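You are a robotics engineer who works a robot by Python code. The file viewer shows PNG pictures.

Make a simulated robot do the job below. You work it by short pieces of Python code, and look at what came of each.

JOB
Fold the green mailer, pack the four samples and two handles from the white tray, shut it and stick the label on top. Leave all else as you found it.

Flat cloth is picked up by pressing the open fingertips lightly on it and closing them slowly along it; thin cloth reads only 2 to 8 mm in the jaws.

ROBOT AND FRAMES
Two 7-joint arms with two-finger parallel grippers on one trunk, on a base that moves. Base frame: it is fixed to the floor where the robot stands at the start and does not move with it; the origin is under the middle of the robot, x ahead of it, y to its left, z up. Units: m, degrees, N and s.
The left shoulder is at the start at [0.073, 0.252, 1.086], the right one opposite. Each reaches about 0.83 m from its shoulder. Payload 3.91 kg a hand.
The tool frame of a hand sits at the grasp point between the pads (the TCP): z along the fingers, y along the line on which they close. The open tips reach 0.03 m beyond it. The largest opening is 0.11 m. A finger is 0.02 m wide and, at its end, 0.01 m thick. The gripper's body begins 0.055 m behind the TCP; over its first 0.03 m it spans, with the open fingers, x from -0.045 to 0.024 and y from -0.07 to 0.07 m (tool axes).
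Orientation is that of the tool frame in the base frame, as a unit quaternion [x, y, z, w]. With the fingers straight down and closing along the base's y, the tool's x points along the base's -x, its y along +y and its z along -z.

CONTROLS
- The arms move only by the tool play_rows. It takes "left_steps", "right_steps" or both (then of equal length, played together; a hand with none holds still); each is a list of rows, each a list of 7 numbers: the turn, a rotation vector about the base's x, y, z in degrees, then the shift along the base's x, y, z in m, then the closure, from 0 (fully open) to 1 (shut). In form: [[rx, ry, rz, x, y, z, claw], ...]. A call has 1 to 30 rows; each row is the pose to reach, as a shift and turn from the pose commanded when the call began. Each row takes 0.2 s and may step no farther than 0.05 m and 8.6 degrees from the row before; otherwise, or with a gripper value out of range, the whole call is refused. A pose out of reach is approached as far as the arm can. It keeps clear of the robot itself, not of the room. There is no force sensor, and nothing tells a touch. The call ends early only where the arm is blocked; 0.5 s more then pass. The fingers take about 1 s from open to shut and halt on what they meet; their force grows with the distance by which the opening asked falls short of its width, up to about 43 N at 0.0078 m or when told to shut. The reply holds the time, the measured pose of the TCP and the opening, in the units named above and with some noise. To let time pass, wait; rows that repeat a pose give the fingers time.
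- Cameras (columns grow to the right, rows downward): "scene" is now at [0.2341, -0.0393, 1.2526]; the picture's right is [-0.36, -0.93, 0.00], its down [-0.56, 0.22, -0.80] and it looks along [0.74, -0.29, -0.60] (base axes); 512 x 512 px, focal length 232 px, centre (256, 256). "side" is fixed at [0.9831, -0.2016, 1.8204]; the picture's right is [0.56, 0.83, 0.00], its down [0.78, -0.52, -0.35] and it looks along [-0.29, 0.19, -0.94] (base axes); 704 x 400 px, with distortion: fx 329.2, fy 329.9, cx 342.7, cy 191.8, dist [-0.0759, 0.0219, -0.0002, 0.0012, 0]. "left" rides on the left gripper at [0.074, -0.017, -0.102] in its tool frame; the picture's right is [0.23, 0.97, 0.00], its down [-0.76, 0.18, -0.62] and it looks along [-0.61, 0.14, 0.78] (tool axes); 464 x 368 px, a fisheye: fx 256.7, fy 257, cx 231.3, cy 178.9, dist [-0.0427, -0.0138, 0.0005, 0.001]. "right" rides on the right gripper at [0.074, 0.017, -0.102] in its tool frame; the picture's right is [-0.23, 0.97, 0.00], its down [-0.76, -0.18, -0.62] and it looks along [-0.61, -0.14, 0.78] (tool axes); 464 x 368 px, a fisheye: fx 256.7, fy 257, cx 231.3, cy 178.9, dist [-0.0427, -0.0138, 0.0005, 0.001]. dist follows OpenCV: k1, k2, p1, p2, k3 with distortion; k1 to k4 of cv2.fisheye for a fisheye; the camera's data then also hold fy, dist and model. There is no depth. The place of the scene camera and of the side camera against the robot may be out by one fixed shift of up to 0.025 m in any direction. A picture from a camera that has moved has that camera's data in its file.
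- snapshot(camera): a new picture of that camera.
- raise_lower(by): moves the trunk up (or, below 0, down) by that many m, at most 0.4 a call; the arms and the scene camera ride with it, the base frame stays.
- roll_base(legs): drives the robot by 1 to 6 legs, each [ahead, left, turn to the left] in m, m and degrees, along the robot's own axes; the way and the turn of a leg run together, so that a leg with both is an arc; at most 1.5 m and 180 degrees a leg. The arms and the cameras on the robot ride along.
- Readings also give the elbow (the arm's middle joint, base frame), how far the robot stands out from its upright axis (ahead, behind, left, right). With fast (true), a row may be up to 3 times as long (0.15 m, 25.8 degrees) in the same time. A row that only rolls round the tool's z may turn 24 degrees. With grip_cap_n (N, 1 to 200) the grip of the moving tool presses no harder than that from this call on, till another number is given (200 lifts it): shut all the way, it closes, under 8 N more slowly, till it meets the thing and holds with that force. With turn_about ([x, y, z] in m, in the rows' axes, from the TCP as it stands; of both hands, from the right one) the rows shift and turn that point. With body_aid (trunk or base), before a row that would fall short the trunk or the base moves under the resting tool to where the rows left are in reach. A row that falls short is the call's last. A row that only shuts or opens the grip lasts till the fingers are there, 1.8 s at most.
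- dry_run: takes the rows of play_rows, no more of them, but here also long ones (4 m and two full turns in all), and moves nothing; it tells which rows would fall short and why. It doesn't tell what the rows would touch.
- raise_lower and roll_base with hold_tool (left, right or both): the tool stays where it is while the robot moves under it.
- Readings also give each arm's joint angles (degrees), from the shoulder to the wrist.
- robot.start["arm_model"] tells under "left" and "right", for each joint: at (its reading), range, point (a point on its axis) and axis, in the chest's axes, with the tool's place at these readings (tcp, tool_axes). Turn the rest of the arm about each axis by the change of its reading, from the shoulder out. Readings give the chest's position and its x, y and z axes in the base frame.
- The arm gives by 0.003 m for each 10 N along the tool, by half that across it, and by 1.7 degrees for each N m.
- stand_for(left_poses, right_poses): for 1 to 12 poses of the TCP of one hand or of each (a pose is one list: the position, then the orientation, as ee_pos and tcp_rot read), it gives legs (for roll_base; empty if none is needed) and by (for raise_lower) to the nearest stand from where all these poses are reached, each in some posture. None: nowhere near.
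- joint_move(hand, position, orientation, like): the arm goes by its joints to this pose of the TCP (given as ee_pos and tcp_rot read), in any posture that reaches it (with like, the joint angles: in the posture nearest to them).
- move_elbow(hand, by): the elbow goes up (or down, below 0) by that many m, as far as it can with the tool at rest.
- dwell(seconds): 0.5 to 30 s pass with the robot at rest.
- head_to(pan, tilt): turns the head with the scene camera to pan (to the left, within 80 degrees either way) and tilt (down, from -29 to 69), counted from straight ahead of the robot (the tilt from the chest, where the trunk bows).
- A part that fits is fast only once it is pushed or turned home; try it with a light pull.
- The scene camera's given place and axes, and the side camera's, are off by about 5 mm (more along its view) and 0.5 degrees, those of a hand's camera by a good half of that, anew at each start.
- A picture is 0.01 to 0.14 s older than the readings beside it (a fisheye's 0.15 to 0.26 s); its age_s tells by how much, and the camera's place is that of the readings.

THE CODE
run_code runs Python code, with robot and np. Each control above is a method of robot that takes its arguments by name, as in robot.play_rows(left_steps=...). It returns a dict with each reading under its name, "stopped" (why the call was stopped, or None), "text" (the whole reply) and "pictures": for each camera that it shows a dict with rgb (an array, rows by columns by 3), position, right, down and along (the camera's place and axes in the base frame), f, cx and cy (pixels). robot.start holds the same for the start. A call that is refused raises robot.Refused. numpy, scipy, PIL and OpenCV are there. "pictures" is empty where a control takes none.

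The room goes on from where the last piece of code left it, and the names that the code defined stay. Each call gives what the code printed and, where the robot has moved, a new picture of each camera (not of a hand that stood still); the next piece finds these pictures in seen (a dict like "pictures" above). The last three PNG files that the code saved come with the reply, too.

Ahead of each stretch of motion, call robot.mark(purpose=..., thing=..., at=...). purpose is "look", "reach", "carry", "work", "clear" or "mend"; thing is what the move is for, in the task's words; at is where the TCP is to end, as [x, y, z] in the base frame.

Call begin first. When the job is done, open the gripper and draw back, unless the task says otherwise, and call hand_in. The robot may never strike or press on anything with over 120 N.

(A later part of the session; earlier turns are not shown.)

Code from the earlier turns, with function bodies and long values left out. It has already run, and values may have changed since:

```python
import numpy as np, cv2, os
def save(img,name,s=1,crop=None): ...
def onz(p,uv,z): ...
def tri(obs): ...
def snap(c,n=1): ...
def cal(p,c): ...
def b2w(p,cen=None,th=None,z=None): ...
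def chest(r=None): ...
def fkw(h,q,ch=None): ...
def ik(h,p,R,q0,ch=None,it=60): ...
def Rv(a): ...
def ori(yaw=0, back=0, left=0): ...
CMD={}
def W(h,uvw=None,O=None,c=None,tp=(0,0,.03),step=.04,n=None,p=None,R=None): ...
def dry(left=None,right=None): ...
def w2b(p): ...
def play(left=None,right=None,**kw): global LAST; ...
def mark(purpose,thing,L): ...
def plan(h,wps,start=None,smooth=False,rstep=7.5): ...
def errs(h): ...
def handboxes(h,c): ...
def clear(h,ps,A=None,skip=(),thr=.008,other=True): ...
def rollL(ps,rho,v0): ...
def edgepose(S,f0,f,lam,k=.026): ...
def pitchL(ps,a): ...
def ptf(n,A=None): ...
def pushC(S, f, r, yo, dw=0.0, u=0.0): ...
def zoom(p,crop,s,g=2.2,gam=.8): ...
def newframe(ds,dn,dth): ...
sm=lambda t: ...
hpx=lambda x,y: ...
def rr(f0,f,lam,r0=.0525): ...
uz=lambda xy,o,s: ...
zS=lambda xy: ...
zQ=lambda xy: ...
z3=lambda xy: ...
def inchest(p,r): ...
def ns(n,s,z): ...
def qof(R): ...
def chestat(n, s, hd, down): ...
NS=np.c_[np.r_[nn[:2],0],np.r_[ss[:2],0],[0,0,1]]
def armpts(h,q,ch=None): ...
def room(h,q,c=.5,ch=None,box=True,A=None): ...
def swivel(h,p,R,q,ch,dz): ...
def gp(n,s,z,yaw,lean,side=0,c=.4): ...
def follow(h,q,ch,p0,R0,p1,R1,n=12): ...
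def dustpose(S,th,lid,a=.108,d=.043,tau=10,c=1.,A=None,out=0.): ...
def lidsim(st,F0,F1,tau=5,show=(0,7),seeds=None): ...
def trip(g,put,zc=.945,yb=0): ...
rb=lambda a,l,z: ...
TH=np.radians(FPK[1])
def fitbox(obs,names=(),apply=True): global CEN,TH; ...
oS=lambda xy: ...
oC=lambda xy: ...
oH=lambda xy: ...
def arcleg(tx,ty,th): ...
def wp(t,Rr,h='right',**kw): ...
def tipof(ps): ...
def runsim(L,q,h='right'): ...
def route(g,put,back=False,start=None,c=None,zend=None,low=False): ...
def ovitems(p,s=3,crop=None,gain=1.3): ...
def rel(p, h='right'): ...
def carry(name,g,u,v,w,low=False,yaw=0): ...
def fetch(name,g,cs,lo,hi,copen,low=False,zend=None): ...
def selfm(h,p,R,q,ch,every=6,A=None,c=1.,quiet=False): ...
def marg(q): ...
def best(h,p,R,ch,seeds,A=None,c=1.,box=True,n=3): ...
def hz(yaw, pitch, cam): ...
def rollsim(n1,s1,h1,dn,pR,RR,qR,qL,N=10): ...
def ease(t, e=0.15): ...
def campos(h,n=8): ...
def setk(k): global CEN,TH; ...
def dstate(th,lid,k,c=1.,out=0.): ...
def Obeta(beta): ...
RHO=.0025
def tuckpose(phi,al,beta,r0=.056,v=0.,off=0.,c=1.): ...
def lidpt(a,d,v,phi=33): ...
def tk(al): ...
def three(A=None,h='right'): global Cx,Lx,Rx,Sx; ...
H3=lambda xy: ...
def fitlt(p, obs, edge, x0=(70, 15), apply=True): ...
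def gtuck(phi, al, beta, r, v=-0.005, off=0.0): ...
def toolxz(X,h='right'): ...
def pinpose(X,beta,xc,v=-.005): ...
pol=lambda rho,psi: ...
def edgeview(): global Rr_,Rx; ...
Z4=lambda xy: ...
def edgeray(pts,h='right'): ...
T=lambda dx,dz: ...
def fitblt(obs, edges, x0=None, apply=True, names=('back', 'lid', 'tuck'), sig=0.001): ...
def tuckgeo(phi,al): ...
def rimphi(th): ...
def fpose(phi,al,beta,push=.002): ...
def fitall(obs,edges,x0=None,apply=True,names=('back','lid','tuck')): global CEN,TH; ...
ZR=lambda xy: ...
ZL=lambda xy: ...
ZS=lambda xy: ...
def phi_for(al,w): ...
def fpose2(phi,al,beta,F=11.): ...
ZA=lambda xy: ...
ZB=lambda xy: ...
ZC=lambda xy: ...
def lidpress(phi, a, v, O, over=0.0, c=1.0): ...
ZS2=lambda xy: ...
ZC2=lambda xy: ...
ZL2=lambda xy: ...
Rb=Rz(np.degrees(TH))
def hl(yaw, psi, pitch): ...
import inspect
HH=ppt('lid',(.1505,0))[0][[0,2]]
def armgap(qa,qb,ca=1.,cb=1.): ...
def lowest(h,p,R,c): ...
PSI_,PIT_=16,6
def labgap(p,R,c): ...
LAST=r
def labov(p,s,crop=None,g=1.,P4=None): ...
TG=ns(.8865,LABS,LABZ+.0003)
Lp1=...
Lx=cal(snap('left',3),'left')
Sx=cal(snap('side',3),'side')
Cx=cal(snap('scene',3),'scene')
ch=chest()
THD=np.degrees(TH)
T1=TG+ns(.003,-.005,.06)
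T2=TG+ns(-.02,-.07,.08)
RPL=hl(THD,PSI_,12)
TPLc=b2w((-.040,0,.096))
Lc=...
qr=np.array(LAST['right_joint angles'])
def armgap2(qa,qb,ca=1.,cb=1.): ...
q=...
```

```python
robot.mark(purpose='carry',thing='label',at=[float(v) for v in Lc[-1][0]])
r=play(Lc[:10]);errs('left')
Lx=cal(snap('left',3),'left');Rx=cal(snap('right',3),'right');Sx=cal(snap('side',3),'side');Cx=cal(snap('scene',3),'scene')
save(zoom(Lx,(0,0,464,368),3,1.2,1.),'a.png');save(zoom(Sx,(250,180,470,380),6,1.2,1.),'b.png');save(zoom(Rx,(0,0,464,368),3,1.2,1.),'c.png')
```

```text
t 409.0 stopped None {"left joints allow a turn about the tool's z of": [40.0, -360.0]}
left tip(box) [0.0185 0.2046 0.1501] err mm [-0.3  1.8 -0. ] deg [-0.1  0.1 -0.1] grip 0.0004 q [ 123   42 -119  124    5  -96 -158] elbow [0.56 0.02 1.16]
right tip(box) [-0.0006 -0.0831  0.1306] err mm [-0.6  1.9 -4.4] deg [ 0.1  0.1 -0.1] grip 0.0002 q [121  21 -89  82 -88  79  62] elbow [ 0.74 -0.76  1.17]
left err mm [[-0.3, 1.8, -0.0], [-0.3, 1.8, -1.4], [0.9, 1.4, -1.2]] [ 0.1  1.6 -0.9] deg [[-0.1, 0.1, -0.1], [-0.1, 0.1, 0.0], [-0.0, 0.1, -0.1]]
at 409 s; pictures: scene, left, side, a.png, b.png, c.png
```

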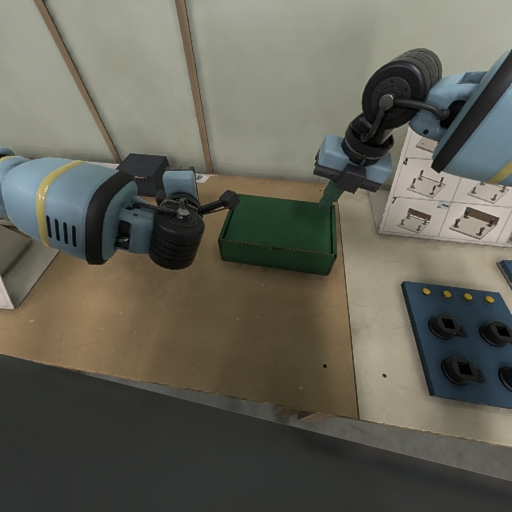

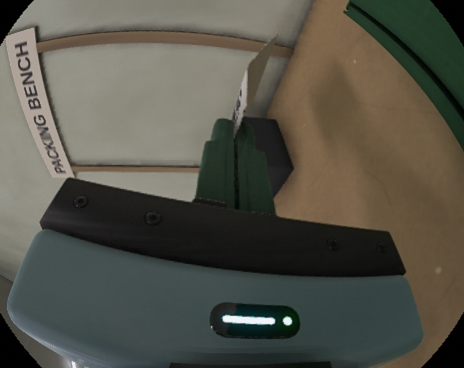

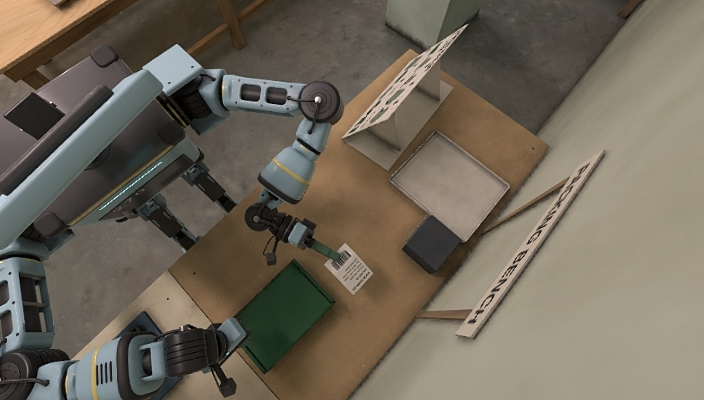

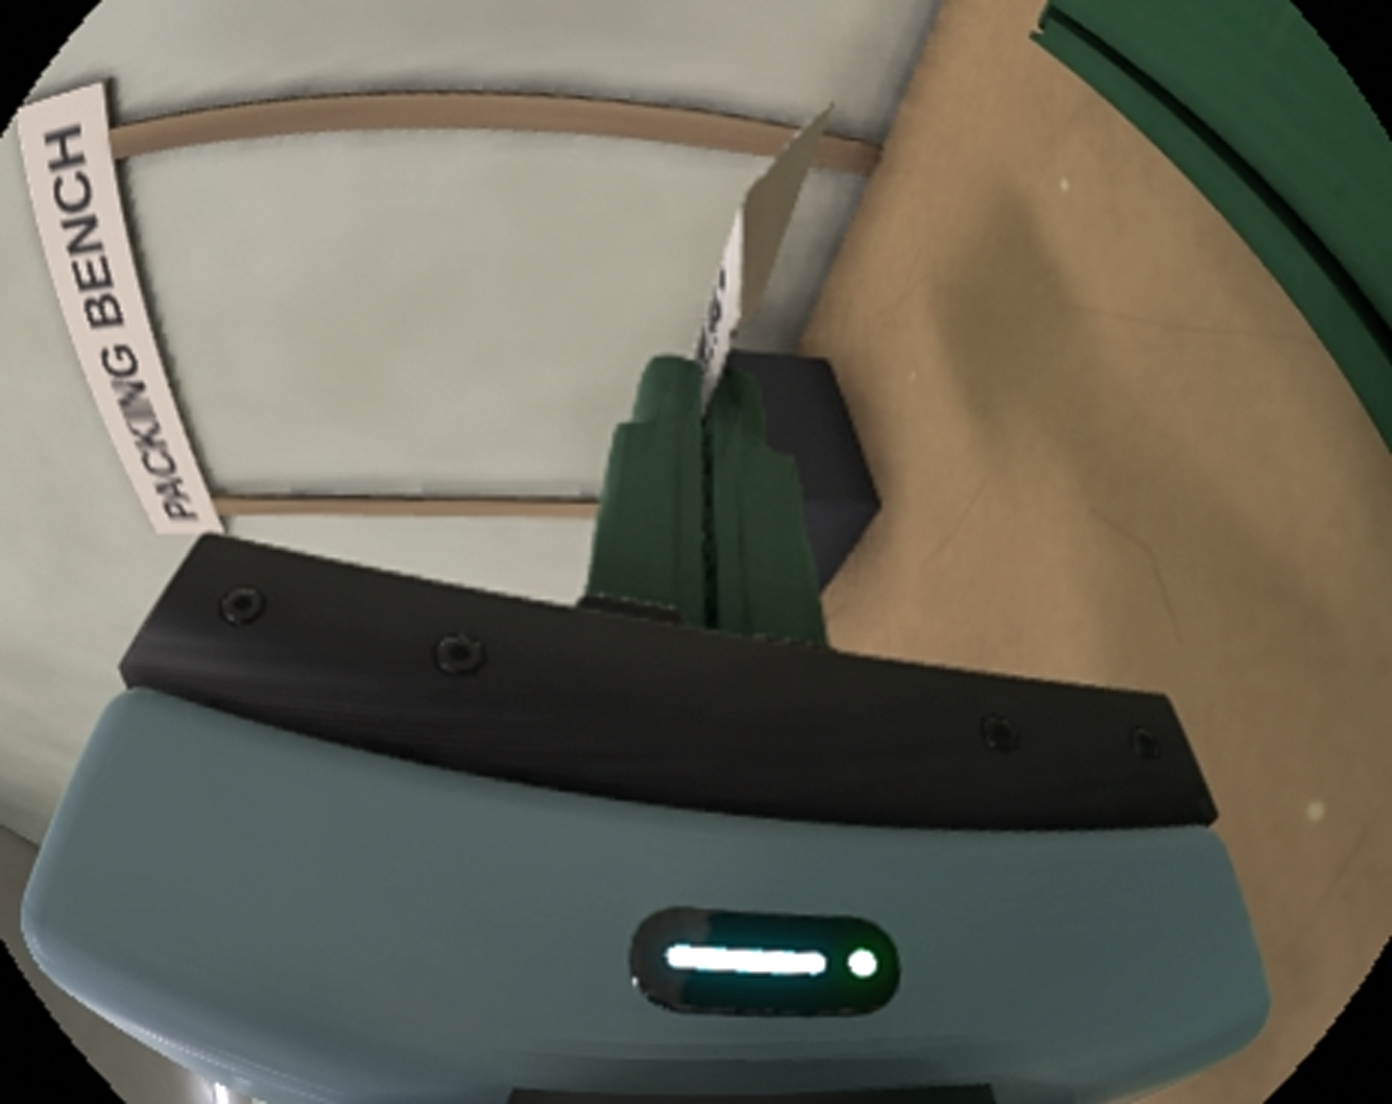

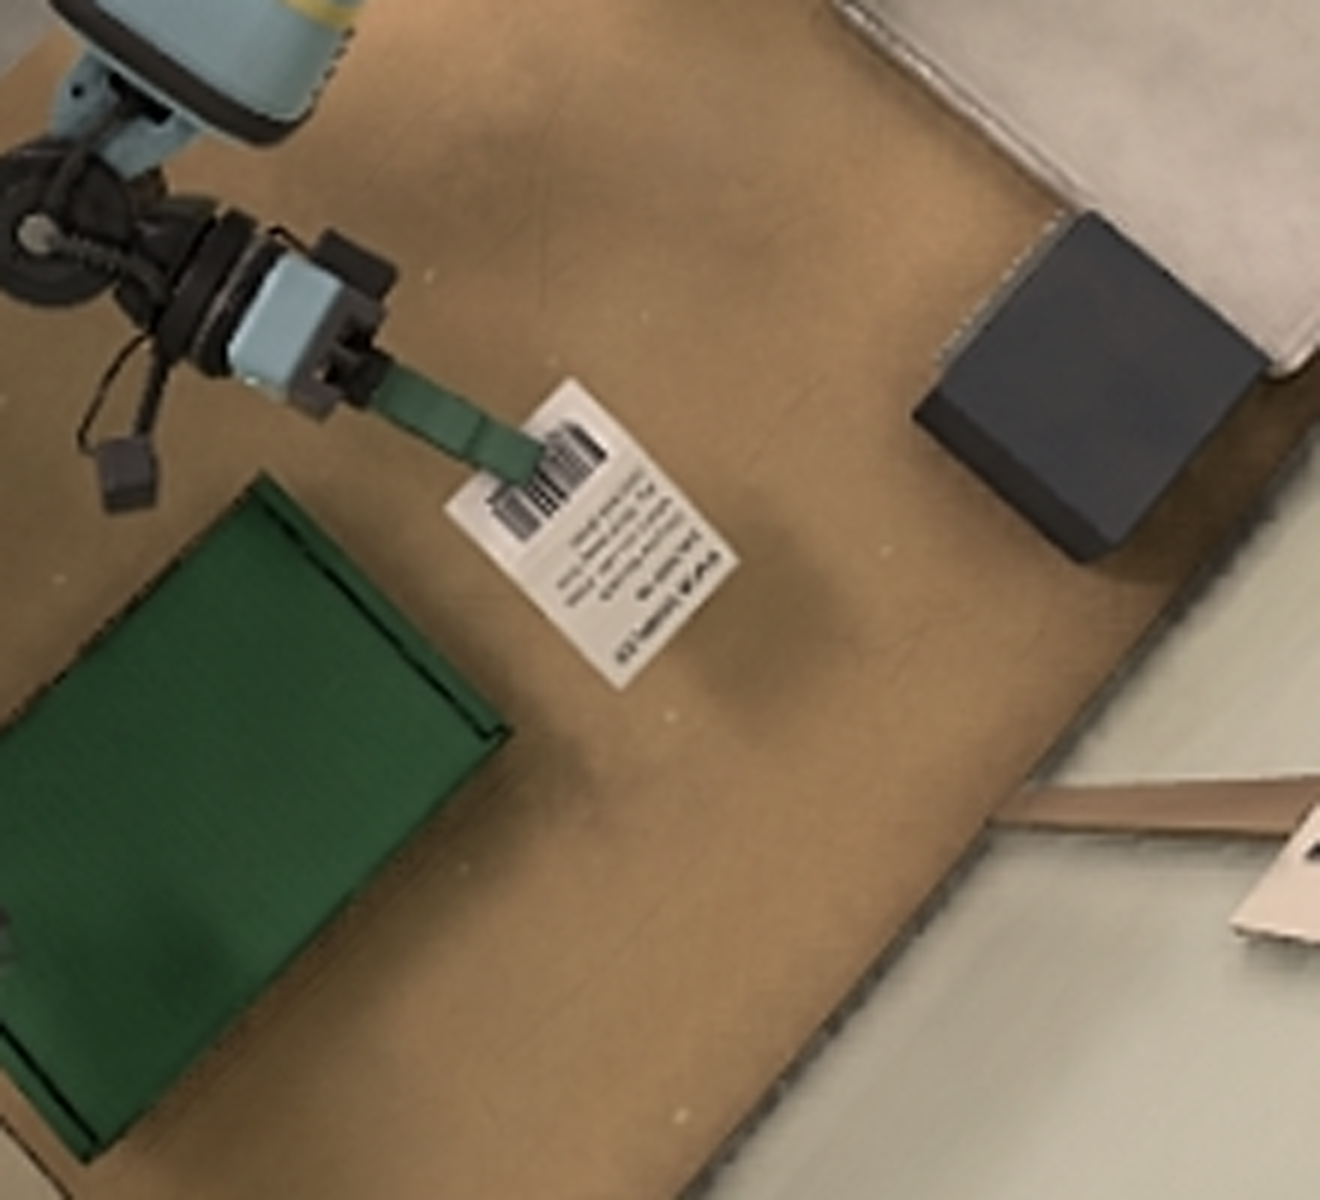

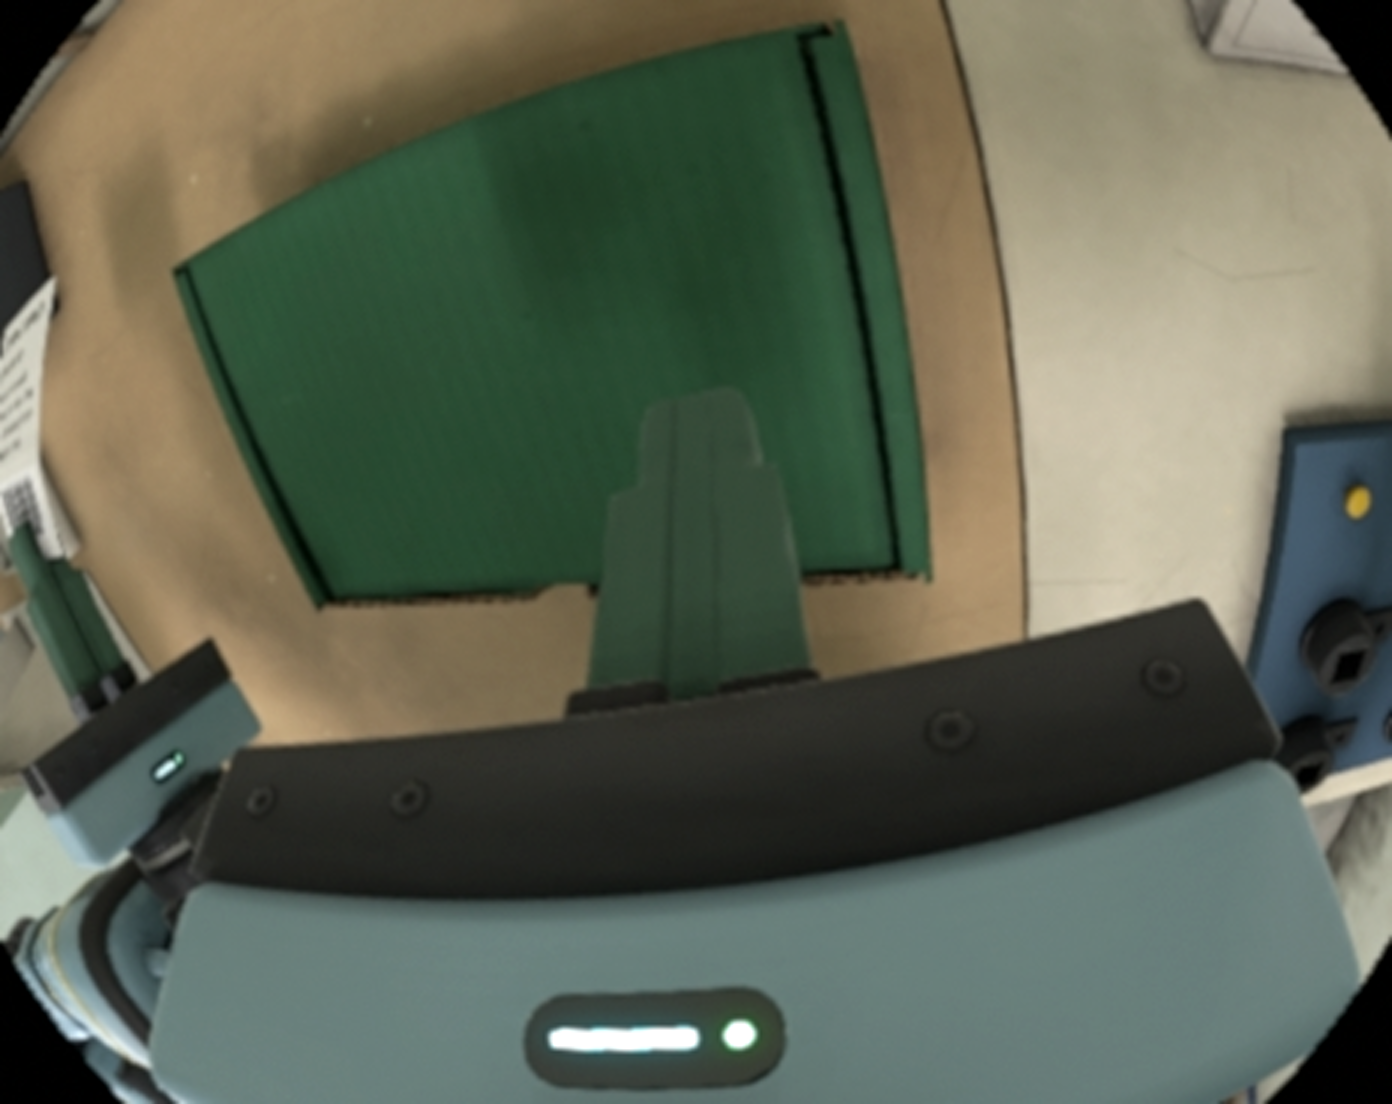

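```python
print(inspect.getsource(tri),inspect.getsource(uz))
def U(xy,o,s): return (np.array(xy,float)+.5)/s-.5+np.array(o)
pt,Rt,_=CMD['left'];tipw=tipof(CMD['left'])
for nm_,ob_ in (('farR',[(Sx,U((621,688),(250,180),6)),(Lx,U((833,103),(0,0),3))]),('farR2',[(Sx,U((621,688),(250,180),6)),(Rx,U((57,277),(0,0),3))]),('nearR',[(Sx,U((445,507),(250,180),6)),(Lx,U((741,320),(0,0),3))]),('hingeR',[(Sx,U((505,572),(250,180),6)),(Lx,U((745,207),(0,0),3))])):
    o_=tri(ob_);X_=o_[0] if isinstance(o_,tuple) else o_
    print(nm_,((X_-tipw)@Rb).round(4),o_[1:] if isinstance(o_,tuple) else '')
for nm_,px_,dz_ in (('nearL',(571,377),.003),('nearR',(445,507),.003),('farR',(621,688),-.04),('farL',(740,560),-.04)):
    print(nm_,((onz(Sx,U(px_,(250,180),6),tipw[2]+dz_)-tipw)@Rb).round(4))
```

```text
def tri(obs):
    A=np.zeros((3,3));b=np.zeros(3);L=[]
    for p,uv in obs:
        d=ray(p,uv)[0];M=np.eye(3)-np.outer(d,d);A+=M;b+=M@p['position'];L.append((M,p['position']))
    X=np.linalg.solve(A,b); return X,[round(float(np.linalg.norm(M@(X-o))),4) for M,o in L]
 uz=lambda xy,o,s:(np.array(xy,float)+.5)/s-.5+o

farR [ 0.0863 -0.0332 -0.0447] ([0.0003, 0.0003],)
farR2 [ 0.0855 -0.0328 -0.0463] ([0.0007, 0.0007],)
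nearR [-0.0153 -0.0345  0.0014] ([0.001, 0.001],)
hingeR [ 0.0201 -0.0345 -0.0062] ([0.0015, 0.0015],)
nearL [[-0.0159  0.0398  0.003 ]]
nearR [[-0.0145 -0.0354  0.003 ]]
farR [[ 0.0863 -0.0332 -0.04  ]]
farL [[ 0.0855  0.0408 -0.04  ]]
at 409 s; pictures: none, as the robot has not moved
```

```python
RPL=hl(THD-.7,PSI_,12);V0=-.0042
Lc2=plan('left',[wp(b2w((-.020,.06,.146)),RPL,'left',n=4),wp(b2w((-.027,V0+.004,.136)),RPL,'left',n=3),wp(b2w((-.029,V0,.122)),RPL,'left',n=2),wp(b2w((-.0355,V0,.106)),RPL,'left',n=2),wp(b2w((-.039,V0,.0945)),RPL,'left',n=3)],smooth=1)
OP2=ori(180,4,-5)
Rh=plan('right',[W('right',p=CMD['right'][0],R=CMD['right'][1],n=7),W('right',uvw=(.034,-.035,.128),O=ori(180,5,-7),n=4),W('right',uvw=(.039,-.006,.108),O=OP2,n=3)],smooth=1)
q=np.array(LAST['left_joint angles']);qr=np.array(LAST['right_joint angles'])
for i,(a_,b_) in enumerate(zip(Lc2,Rh)):
    q,e=ik('left',a_[0],a_[1],q,ch);qr,e2=ik('right',b_[0],b_[1],qr,ch)
    print(i,w2b(tipof(a_)).round(3),q.round(0),round(e,4),w2b(tipof(b_)).round(3),qr.round(0),round(e2,4),armgap(q,qr),clear('left',a_,thr=.008,other=b_))
print(room('right',qr,1.),room('left',q,1.))
r_=dry(Lc2,Rh)
if 'every row is in reach' in r_['text']:
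    mark('carry','label',Lc2);r=play(Lc2,Rh);errs('left');errs('right')
    Lx=cal(snap('left',3),'left');Rx=cal(snap('right',3),'right');Sx=cal(snap('side',3),'side');Cx=cal(snap('scene',3),'scene')
    TGT=b2w(np.array([[-.057,-.038,.075],[-.057,.038,.075],[.057,.038,.075],[.057,-.038,.075]]))
    save(labov(Lx,3,g=1.2,P4=TGT),'a.png');save(labov(Sx,7,(200,230,360,390),1.2,TGT),'b.png');save(labov(Rx,3,g=1.2,P4=TGT),'c.png')
```

```text
0 [0.009 0.167 0.149] [ 122.   36. -117.  124.    8. -101. -158.] 0.0 [-0.    -0.085  0.135] [121.  21. -89.  83. -87.  79.  61.] 0.0001 0.084 {}
1 [-0.001  0.131  0.148] [ 121.   30. -115.  123.    9. -106. -157.] 0.0 [-0.    -0.085  0.135] [121.  21. -89.  83. -87.  79.  61.] 0.0001 0.063 {}
2 [-0.01   0.096  0.147] [ 119.   24. -113.  122.   11. -110. -157.] 0.0 [-0.    -0.085  0.135] [121.  21. -89.  83. -87.  79.  61.] 0.0001 0.059 {}
3 [-0.018  0.064  0.145] [ 118.   19. -112.  119.   12. -112. -157.] 0.0 [-0.    -0.085  0.135] [121.  21. -89.  83. -87.  79.  61.] 0.0001 0.044 {}
4 [-0.022  0.04   0.143] [ 117.   15. -111.  117.   13. -114. -157.] 0.0 [-0.    -0.085  0.135] [121.  21. -89.  83. -87.  79.  61.] 0.0001 0.045 {}
5 [-0.025  0.02   0.139] [ 116.   11. -110.  114.   14. -115. -157.] 0.0 [-0.    -0.085  0.135] [121.  21. -89.  83. -87.  79.  61.] 0.0001 0.046 {}
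6 [-0.027  0.004  0.135] [ 117.    8. -112.  112.   16. -115. -155.] 0.0002 [ 0.002 -0.082  0.135] [121.  20. -89.  82. -87.  79.  61.] 0.0001 0.051 {}
7 [-0.028 -0.002  0.129] [ 116.    6. -112.  110.   16. -115. -153.] 0.0001 [ 0.009 -0.072  0.133] [122.  17. -89.  78. -87.  80.  60.] 0.0 0.045 {}
8 [-0.03  -0.004  0.122] [ 116.    6. -113.  110.   16. -115. -153.] 0.0002 [ 0.017 -0.06   0.131] [122.  13. -90.  72. -86.  82.  58.] 0.0 0.049 {}
9 [-0.032 -0.004  0.114] [ 116.    5. -115.  110.   17. -115. -151.] 0.0001 [ 0.026 -0.047  0.13 ] [122.   9. -90.  66. -86.  83.  56.] 0.0 0.05 {}
10 [-0.035 -0.004  0.107] [ 116.    4. -116.  110.   17. -115. -149.] 0.0001 [ 0.032 -0.036  0.127] [122.   5. -90.  60. -86.  84.  54.] 0.0001 0.055 {}
11 [-0.037 -0.004  0.102] [ 116.    4. -117.  109.   17. -115. -148.] 0.0002 [ 0.036 -0.025  0.121] [121.   2. -91.  56. -86.  84.  53.] 0.0 0.058 {}
12 [-0.038 -0.004  0.098] [ 116.    3. -118.  109.   18. -115. -148.] 0.0001 [ 0.037 -0.016  0.115] [121.  -0. -91.  53. -86.  84.  52.] 0.0 0.061 {}
13 [-0.039 -0.004  0.095] [ 116.    3. -118.  109.   18. -115. -147.] 0.0001 [ 0.039 -0.006  0.108] [120.  -3. -92.  49. -86.  85.  51.] 0.0001 0.063 {}
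{'sheet': 0.5, 'wall': 0.141, 'disp': 0.344, 'torso': 0.068, 'lid': 0.186} {'sheet': 0.27, 'wall': 0.309, 'disp': 0.331, 'torso': 0.091, 'lid': 0.119}
dry 14 rows: every row is in reach
t 412.7 stopped None {"left joints allow a turn about the tool's z of": [50.0, -320.0], "right joints allow a turn about the tool's z of": [120.0, -220.0]}
left tip(box) [-0.0383 -0.0041  0.0932] err mm [ 0.7  0.1 -1.3] deg [-0.1  0.1 -0. ] grip 0.0004 q [ 121   -1 -124  108   26 -112 -139] elbow [ 0.66 -0.21  1.15]
right tip(box) [ 0.0379 -0.005   0.1087] err mm [-1.2  0.9  0.7] deg [ 0.1 -0.2 -0. ] grip 0.0002 q [120  -3 -91  49 -86  84  51] elbow [ 0.73 -0.63  1.16]
left err mm [[0.7, 0.1, -1.3], [0.4, 0.0, -0.2], [2.1, -0.9, -1.4]] [ 1.  -0.3 -1. ] deg [[-0.1, 0.1, -0.0], [-0.0, -0.0, 0.1], [-0.1, 0.0, -0.1]]
right err mm [[-1.2, 0.9, 0.7], [-0.5, 1.3, -0.3], [0.5, 0.7, -0.1]] [-0.4  1.   0.1] deg [[0.1, -0.2, -0.0], [0.2, 0.1, -0.1], [0.1, -0.1, -0.2]]
at 413 s; pictures: scene, right, left, side, a.png, b.png, c.png
```

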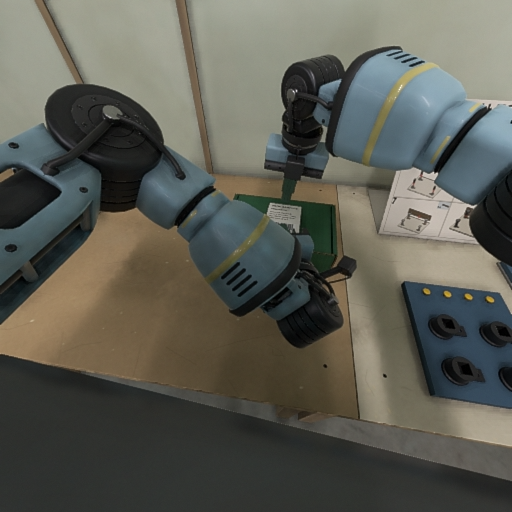

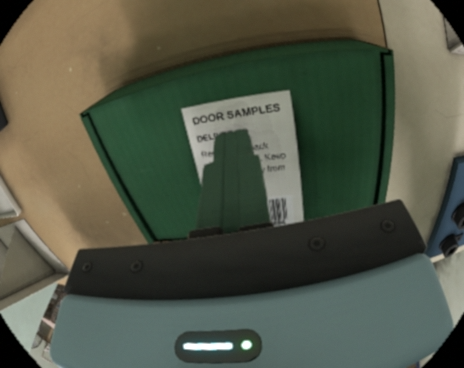

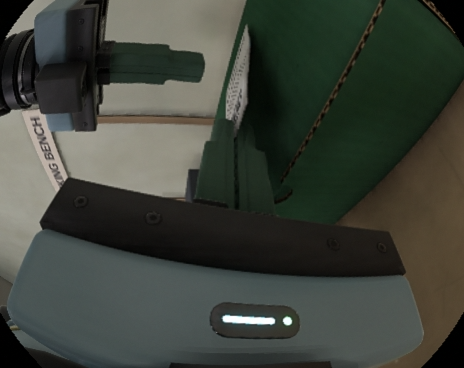

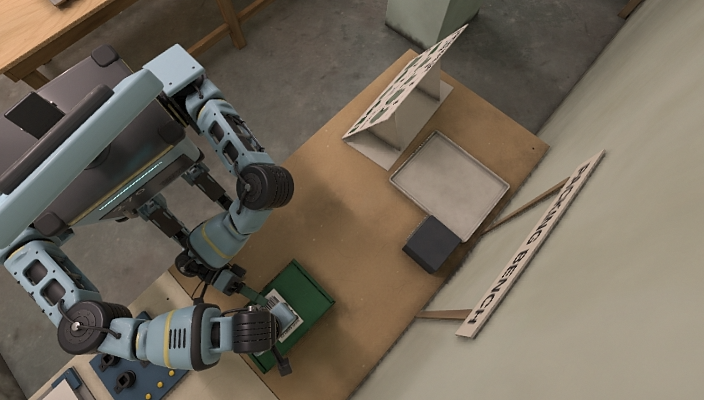

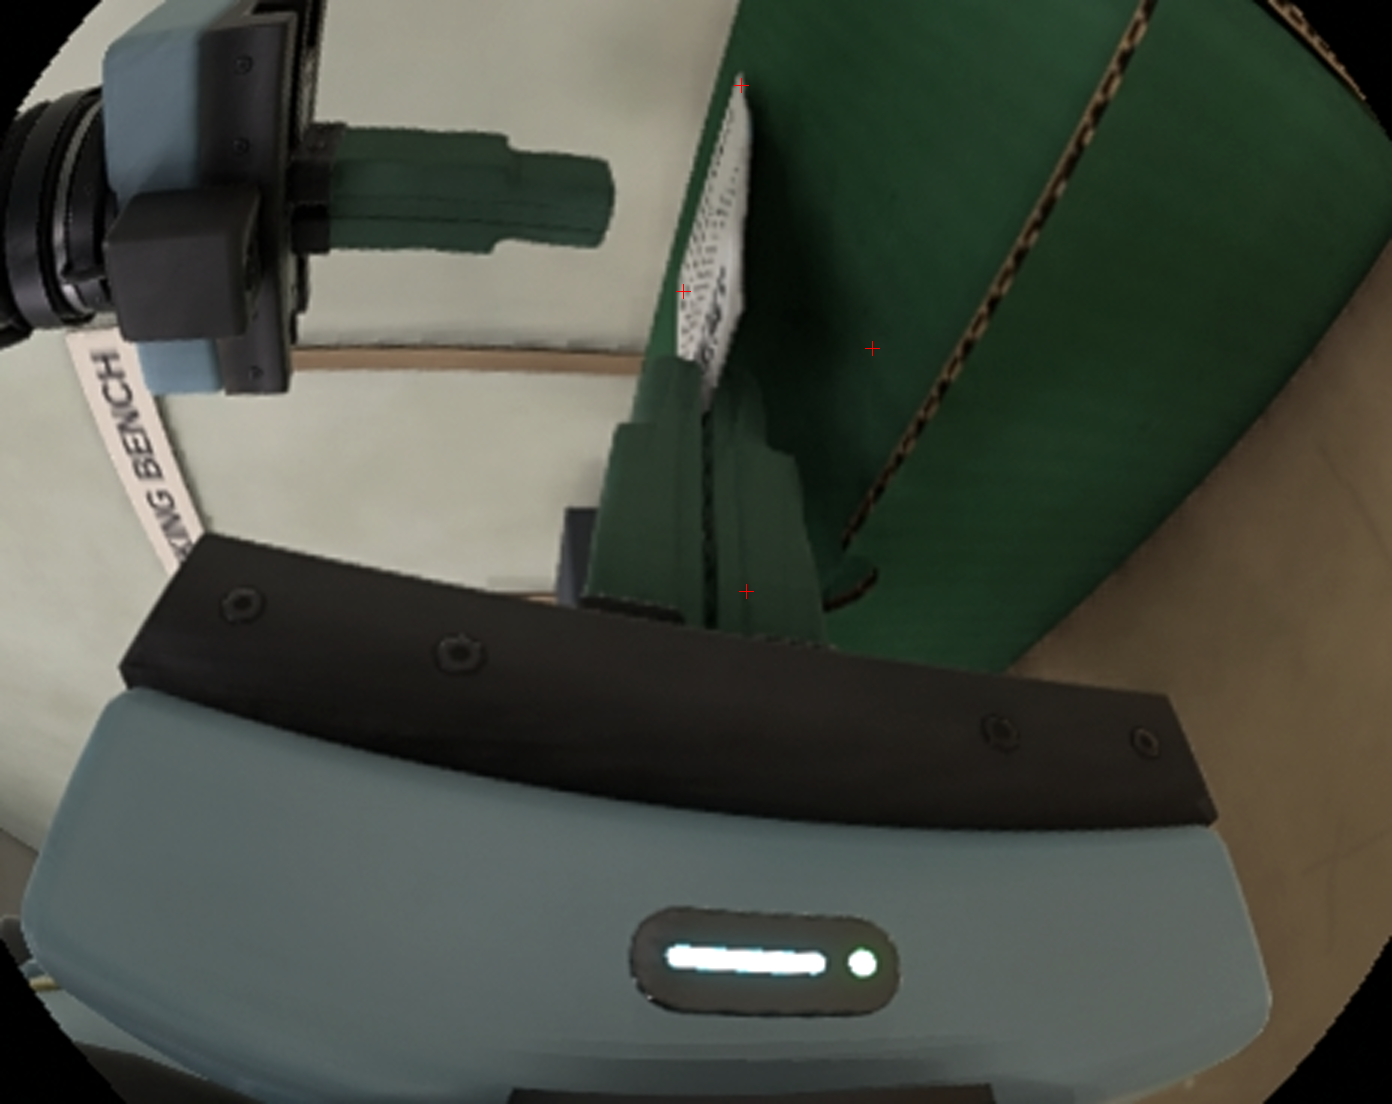

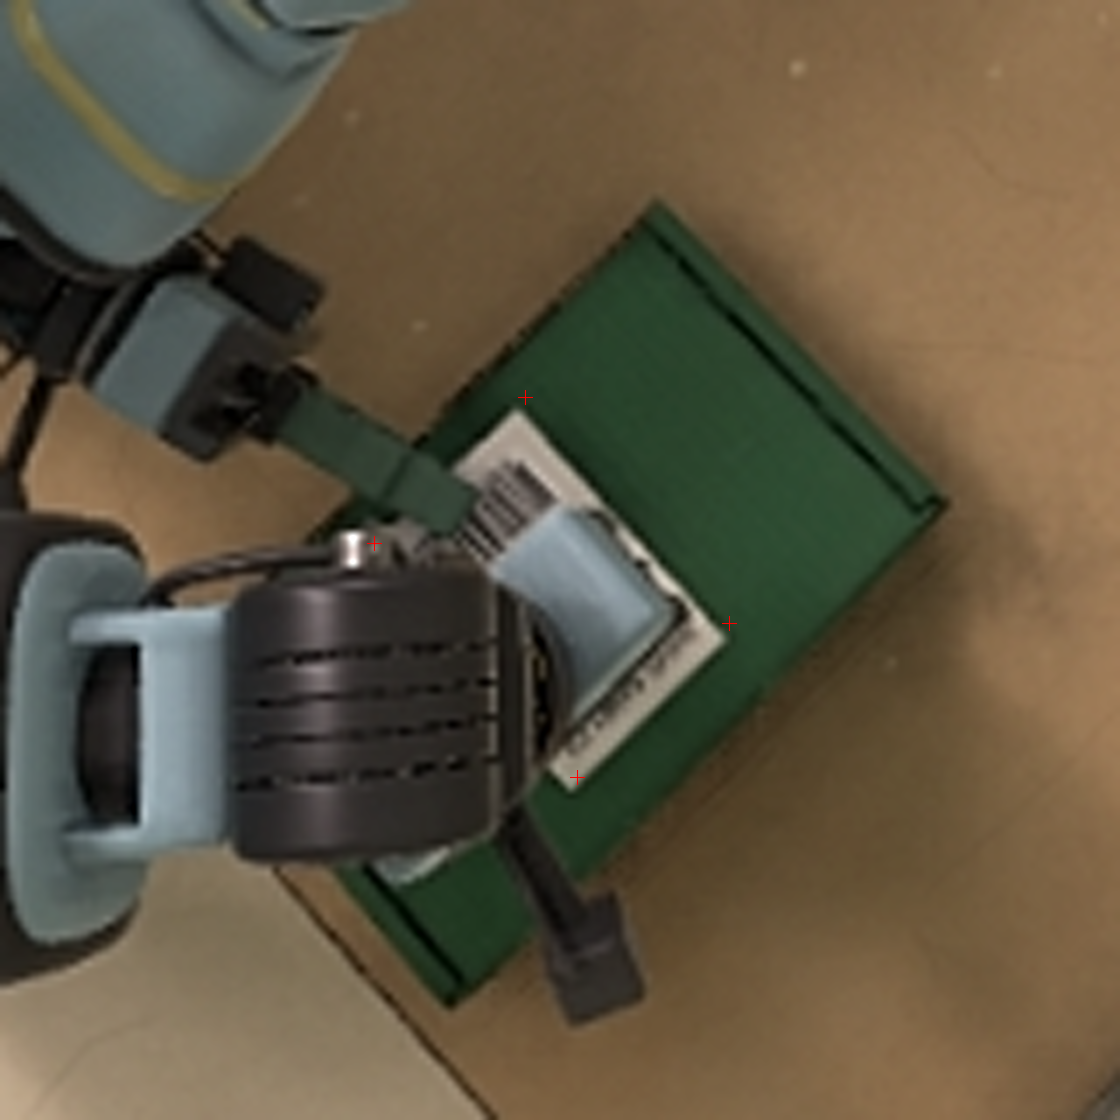

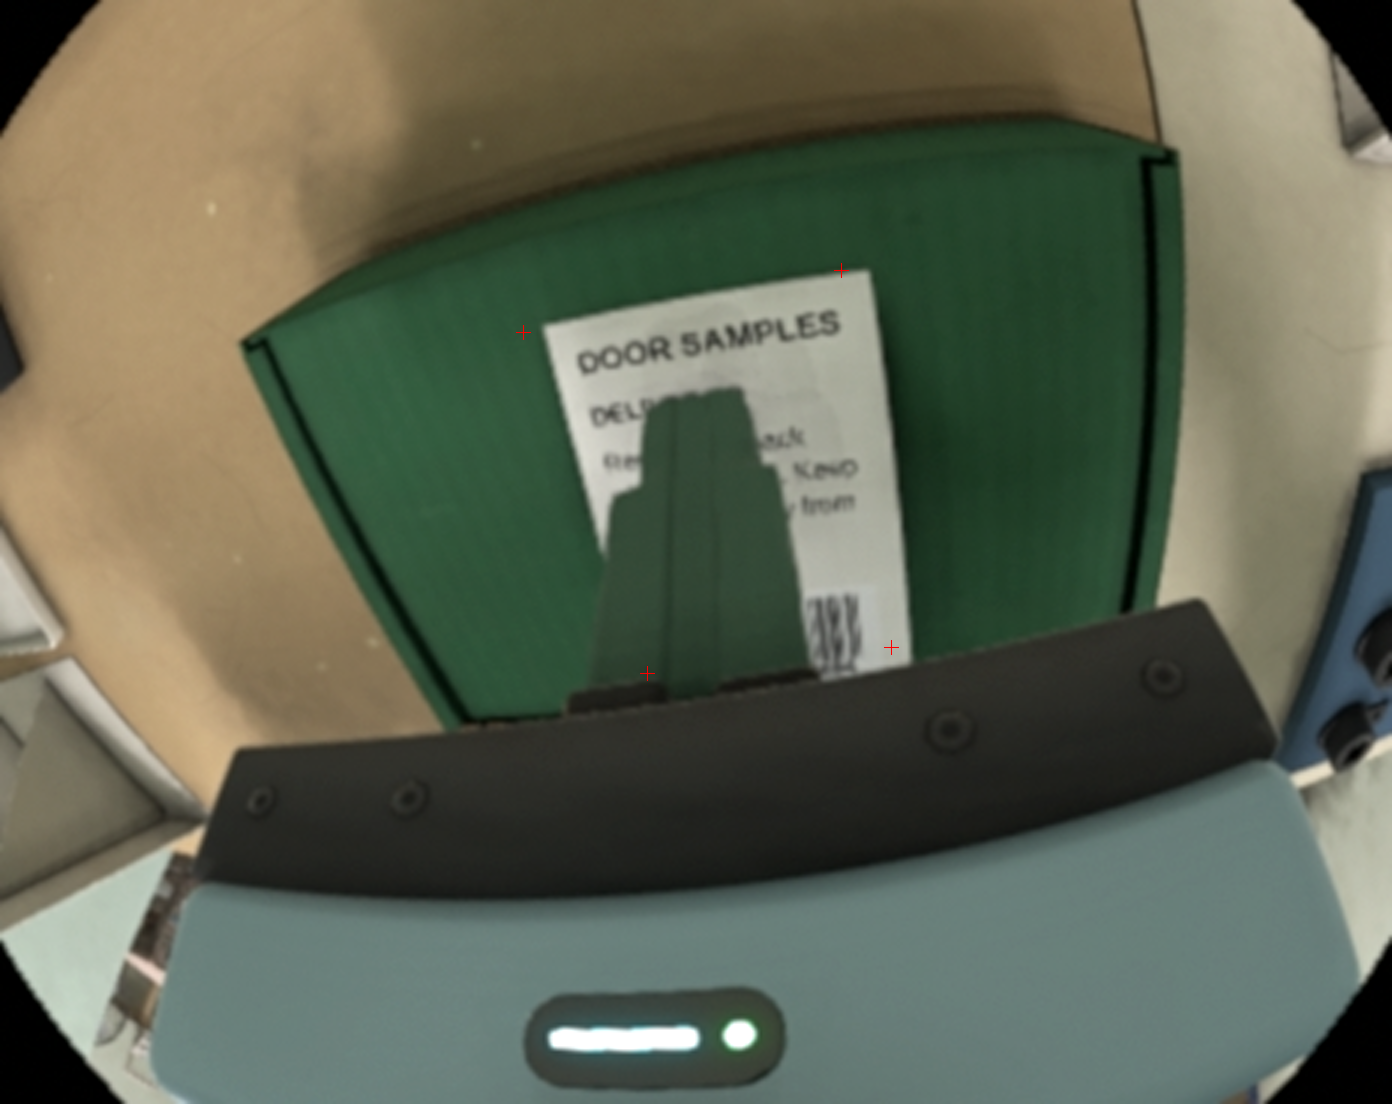

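```python
print(RHO)
VL=-.0045
pp0=lidpress(0,HH[0]-.043,VL,OP2,over=-.005);pp1=lidpress(0,HH[0]-.043,VL,OP2,over=.003)
print(w2b(tipof(pp0)).round(4),w2b(tipof(pp1)).round(4))
Rp1=plan('right',[W('right',p=pp0[0],R=pp0[1],n=3),W('right',p=pp1[0],R=pp1[1],n=3)],smooth=1)
mark('work','label',Rp1);r=play(None,Rp1);errs('left');errs('right')
def labpics():
    global Lx,Rx,Sx,Cx
    Lx=cal(snap('left',3),'left');Rx=cal(snap('right',3),'right');Sx=cal(snap('side',3),'side');Cx=cal(snap('scene',3),'scene')
    save(labov(Lx,3,g=1.3,P4=TGT),'a.png');save(labov(Cx,7,(200,160,370,300),1.4,TGT),'b.png');save(labov(Rx,3,g=1.2,P4=TGT),'c.png')
labpics()
```

```text
0.0025
[0.0507 0.0031 0.0814] [0.0507 0.0031 0.0734]
t 414.1 stopped None {"right joints allow a turn about the tool's z of": [120.0, -210.0]}
left tip(box) [-0.0379 -0.004   0.0933] err mm [ 1.1  0.2 -1.2] deg [-0.1  0.1 -0. ] grip 0.0004 q [ 121   -1 -124  108   26 -112 -139] elbow [ 0.66 -0.21  1.15]
right tip(box) [0.0504 0.0041 0.0777] err mm [-0.3  0.9  4.3] deg [ 0.1 -0.2 -0. ] grip 0.0002 q [117  -8 -92  41 -88  82  47] elbow [ 0.72 -0.6   1.14]
left err mm [[1.1, 0.2, -1.2], [0.7, 0.2, -0.2], [2.5, -0.6, -1.5]] [ 1.4 -0.1 -1. ] deg [[-0.1, 0.1, -0.0], [-0.0, -0.0, 0.0], [-0.0, 0.0, -0.0]]
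right err mm [[-0.3, 0.9, 4.3], [-1.8, 1.3, 2.9], [-0.6, 1.2, 2.7]] [-0.9  1.1  3.3] deg [[0.1, -0.2, -0.0], [0.2, 0.1, -0.1], [0.0, -0.0, -0.1]]
at 414 s; pictures: scene, right, side, a.png, b.png, c.png
```

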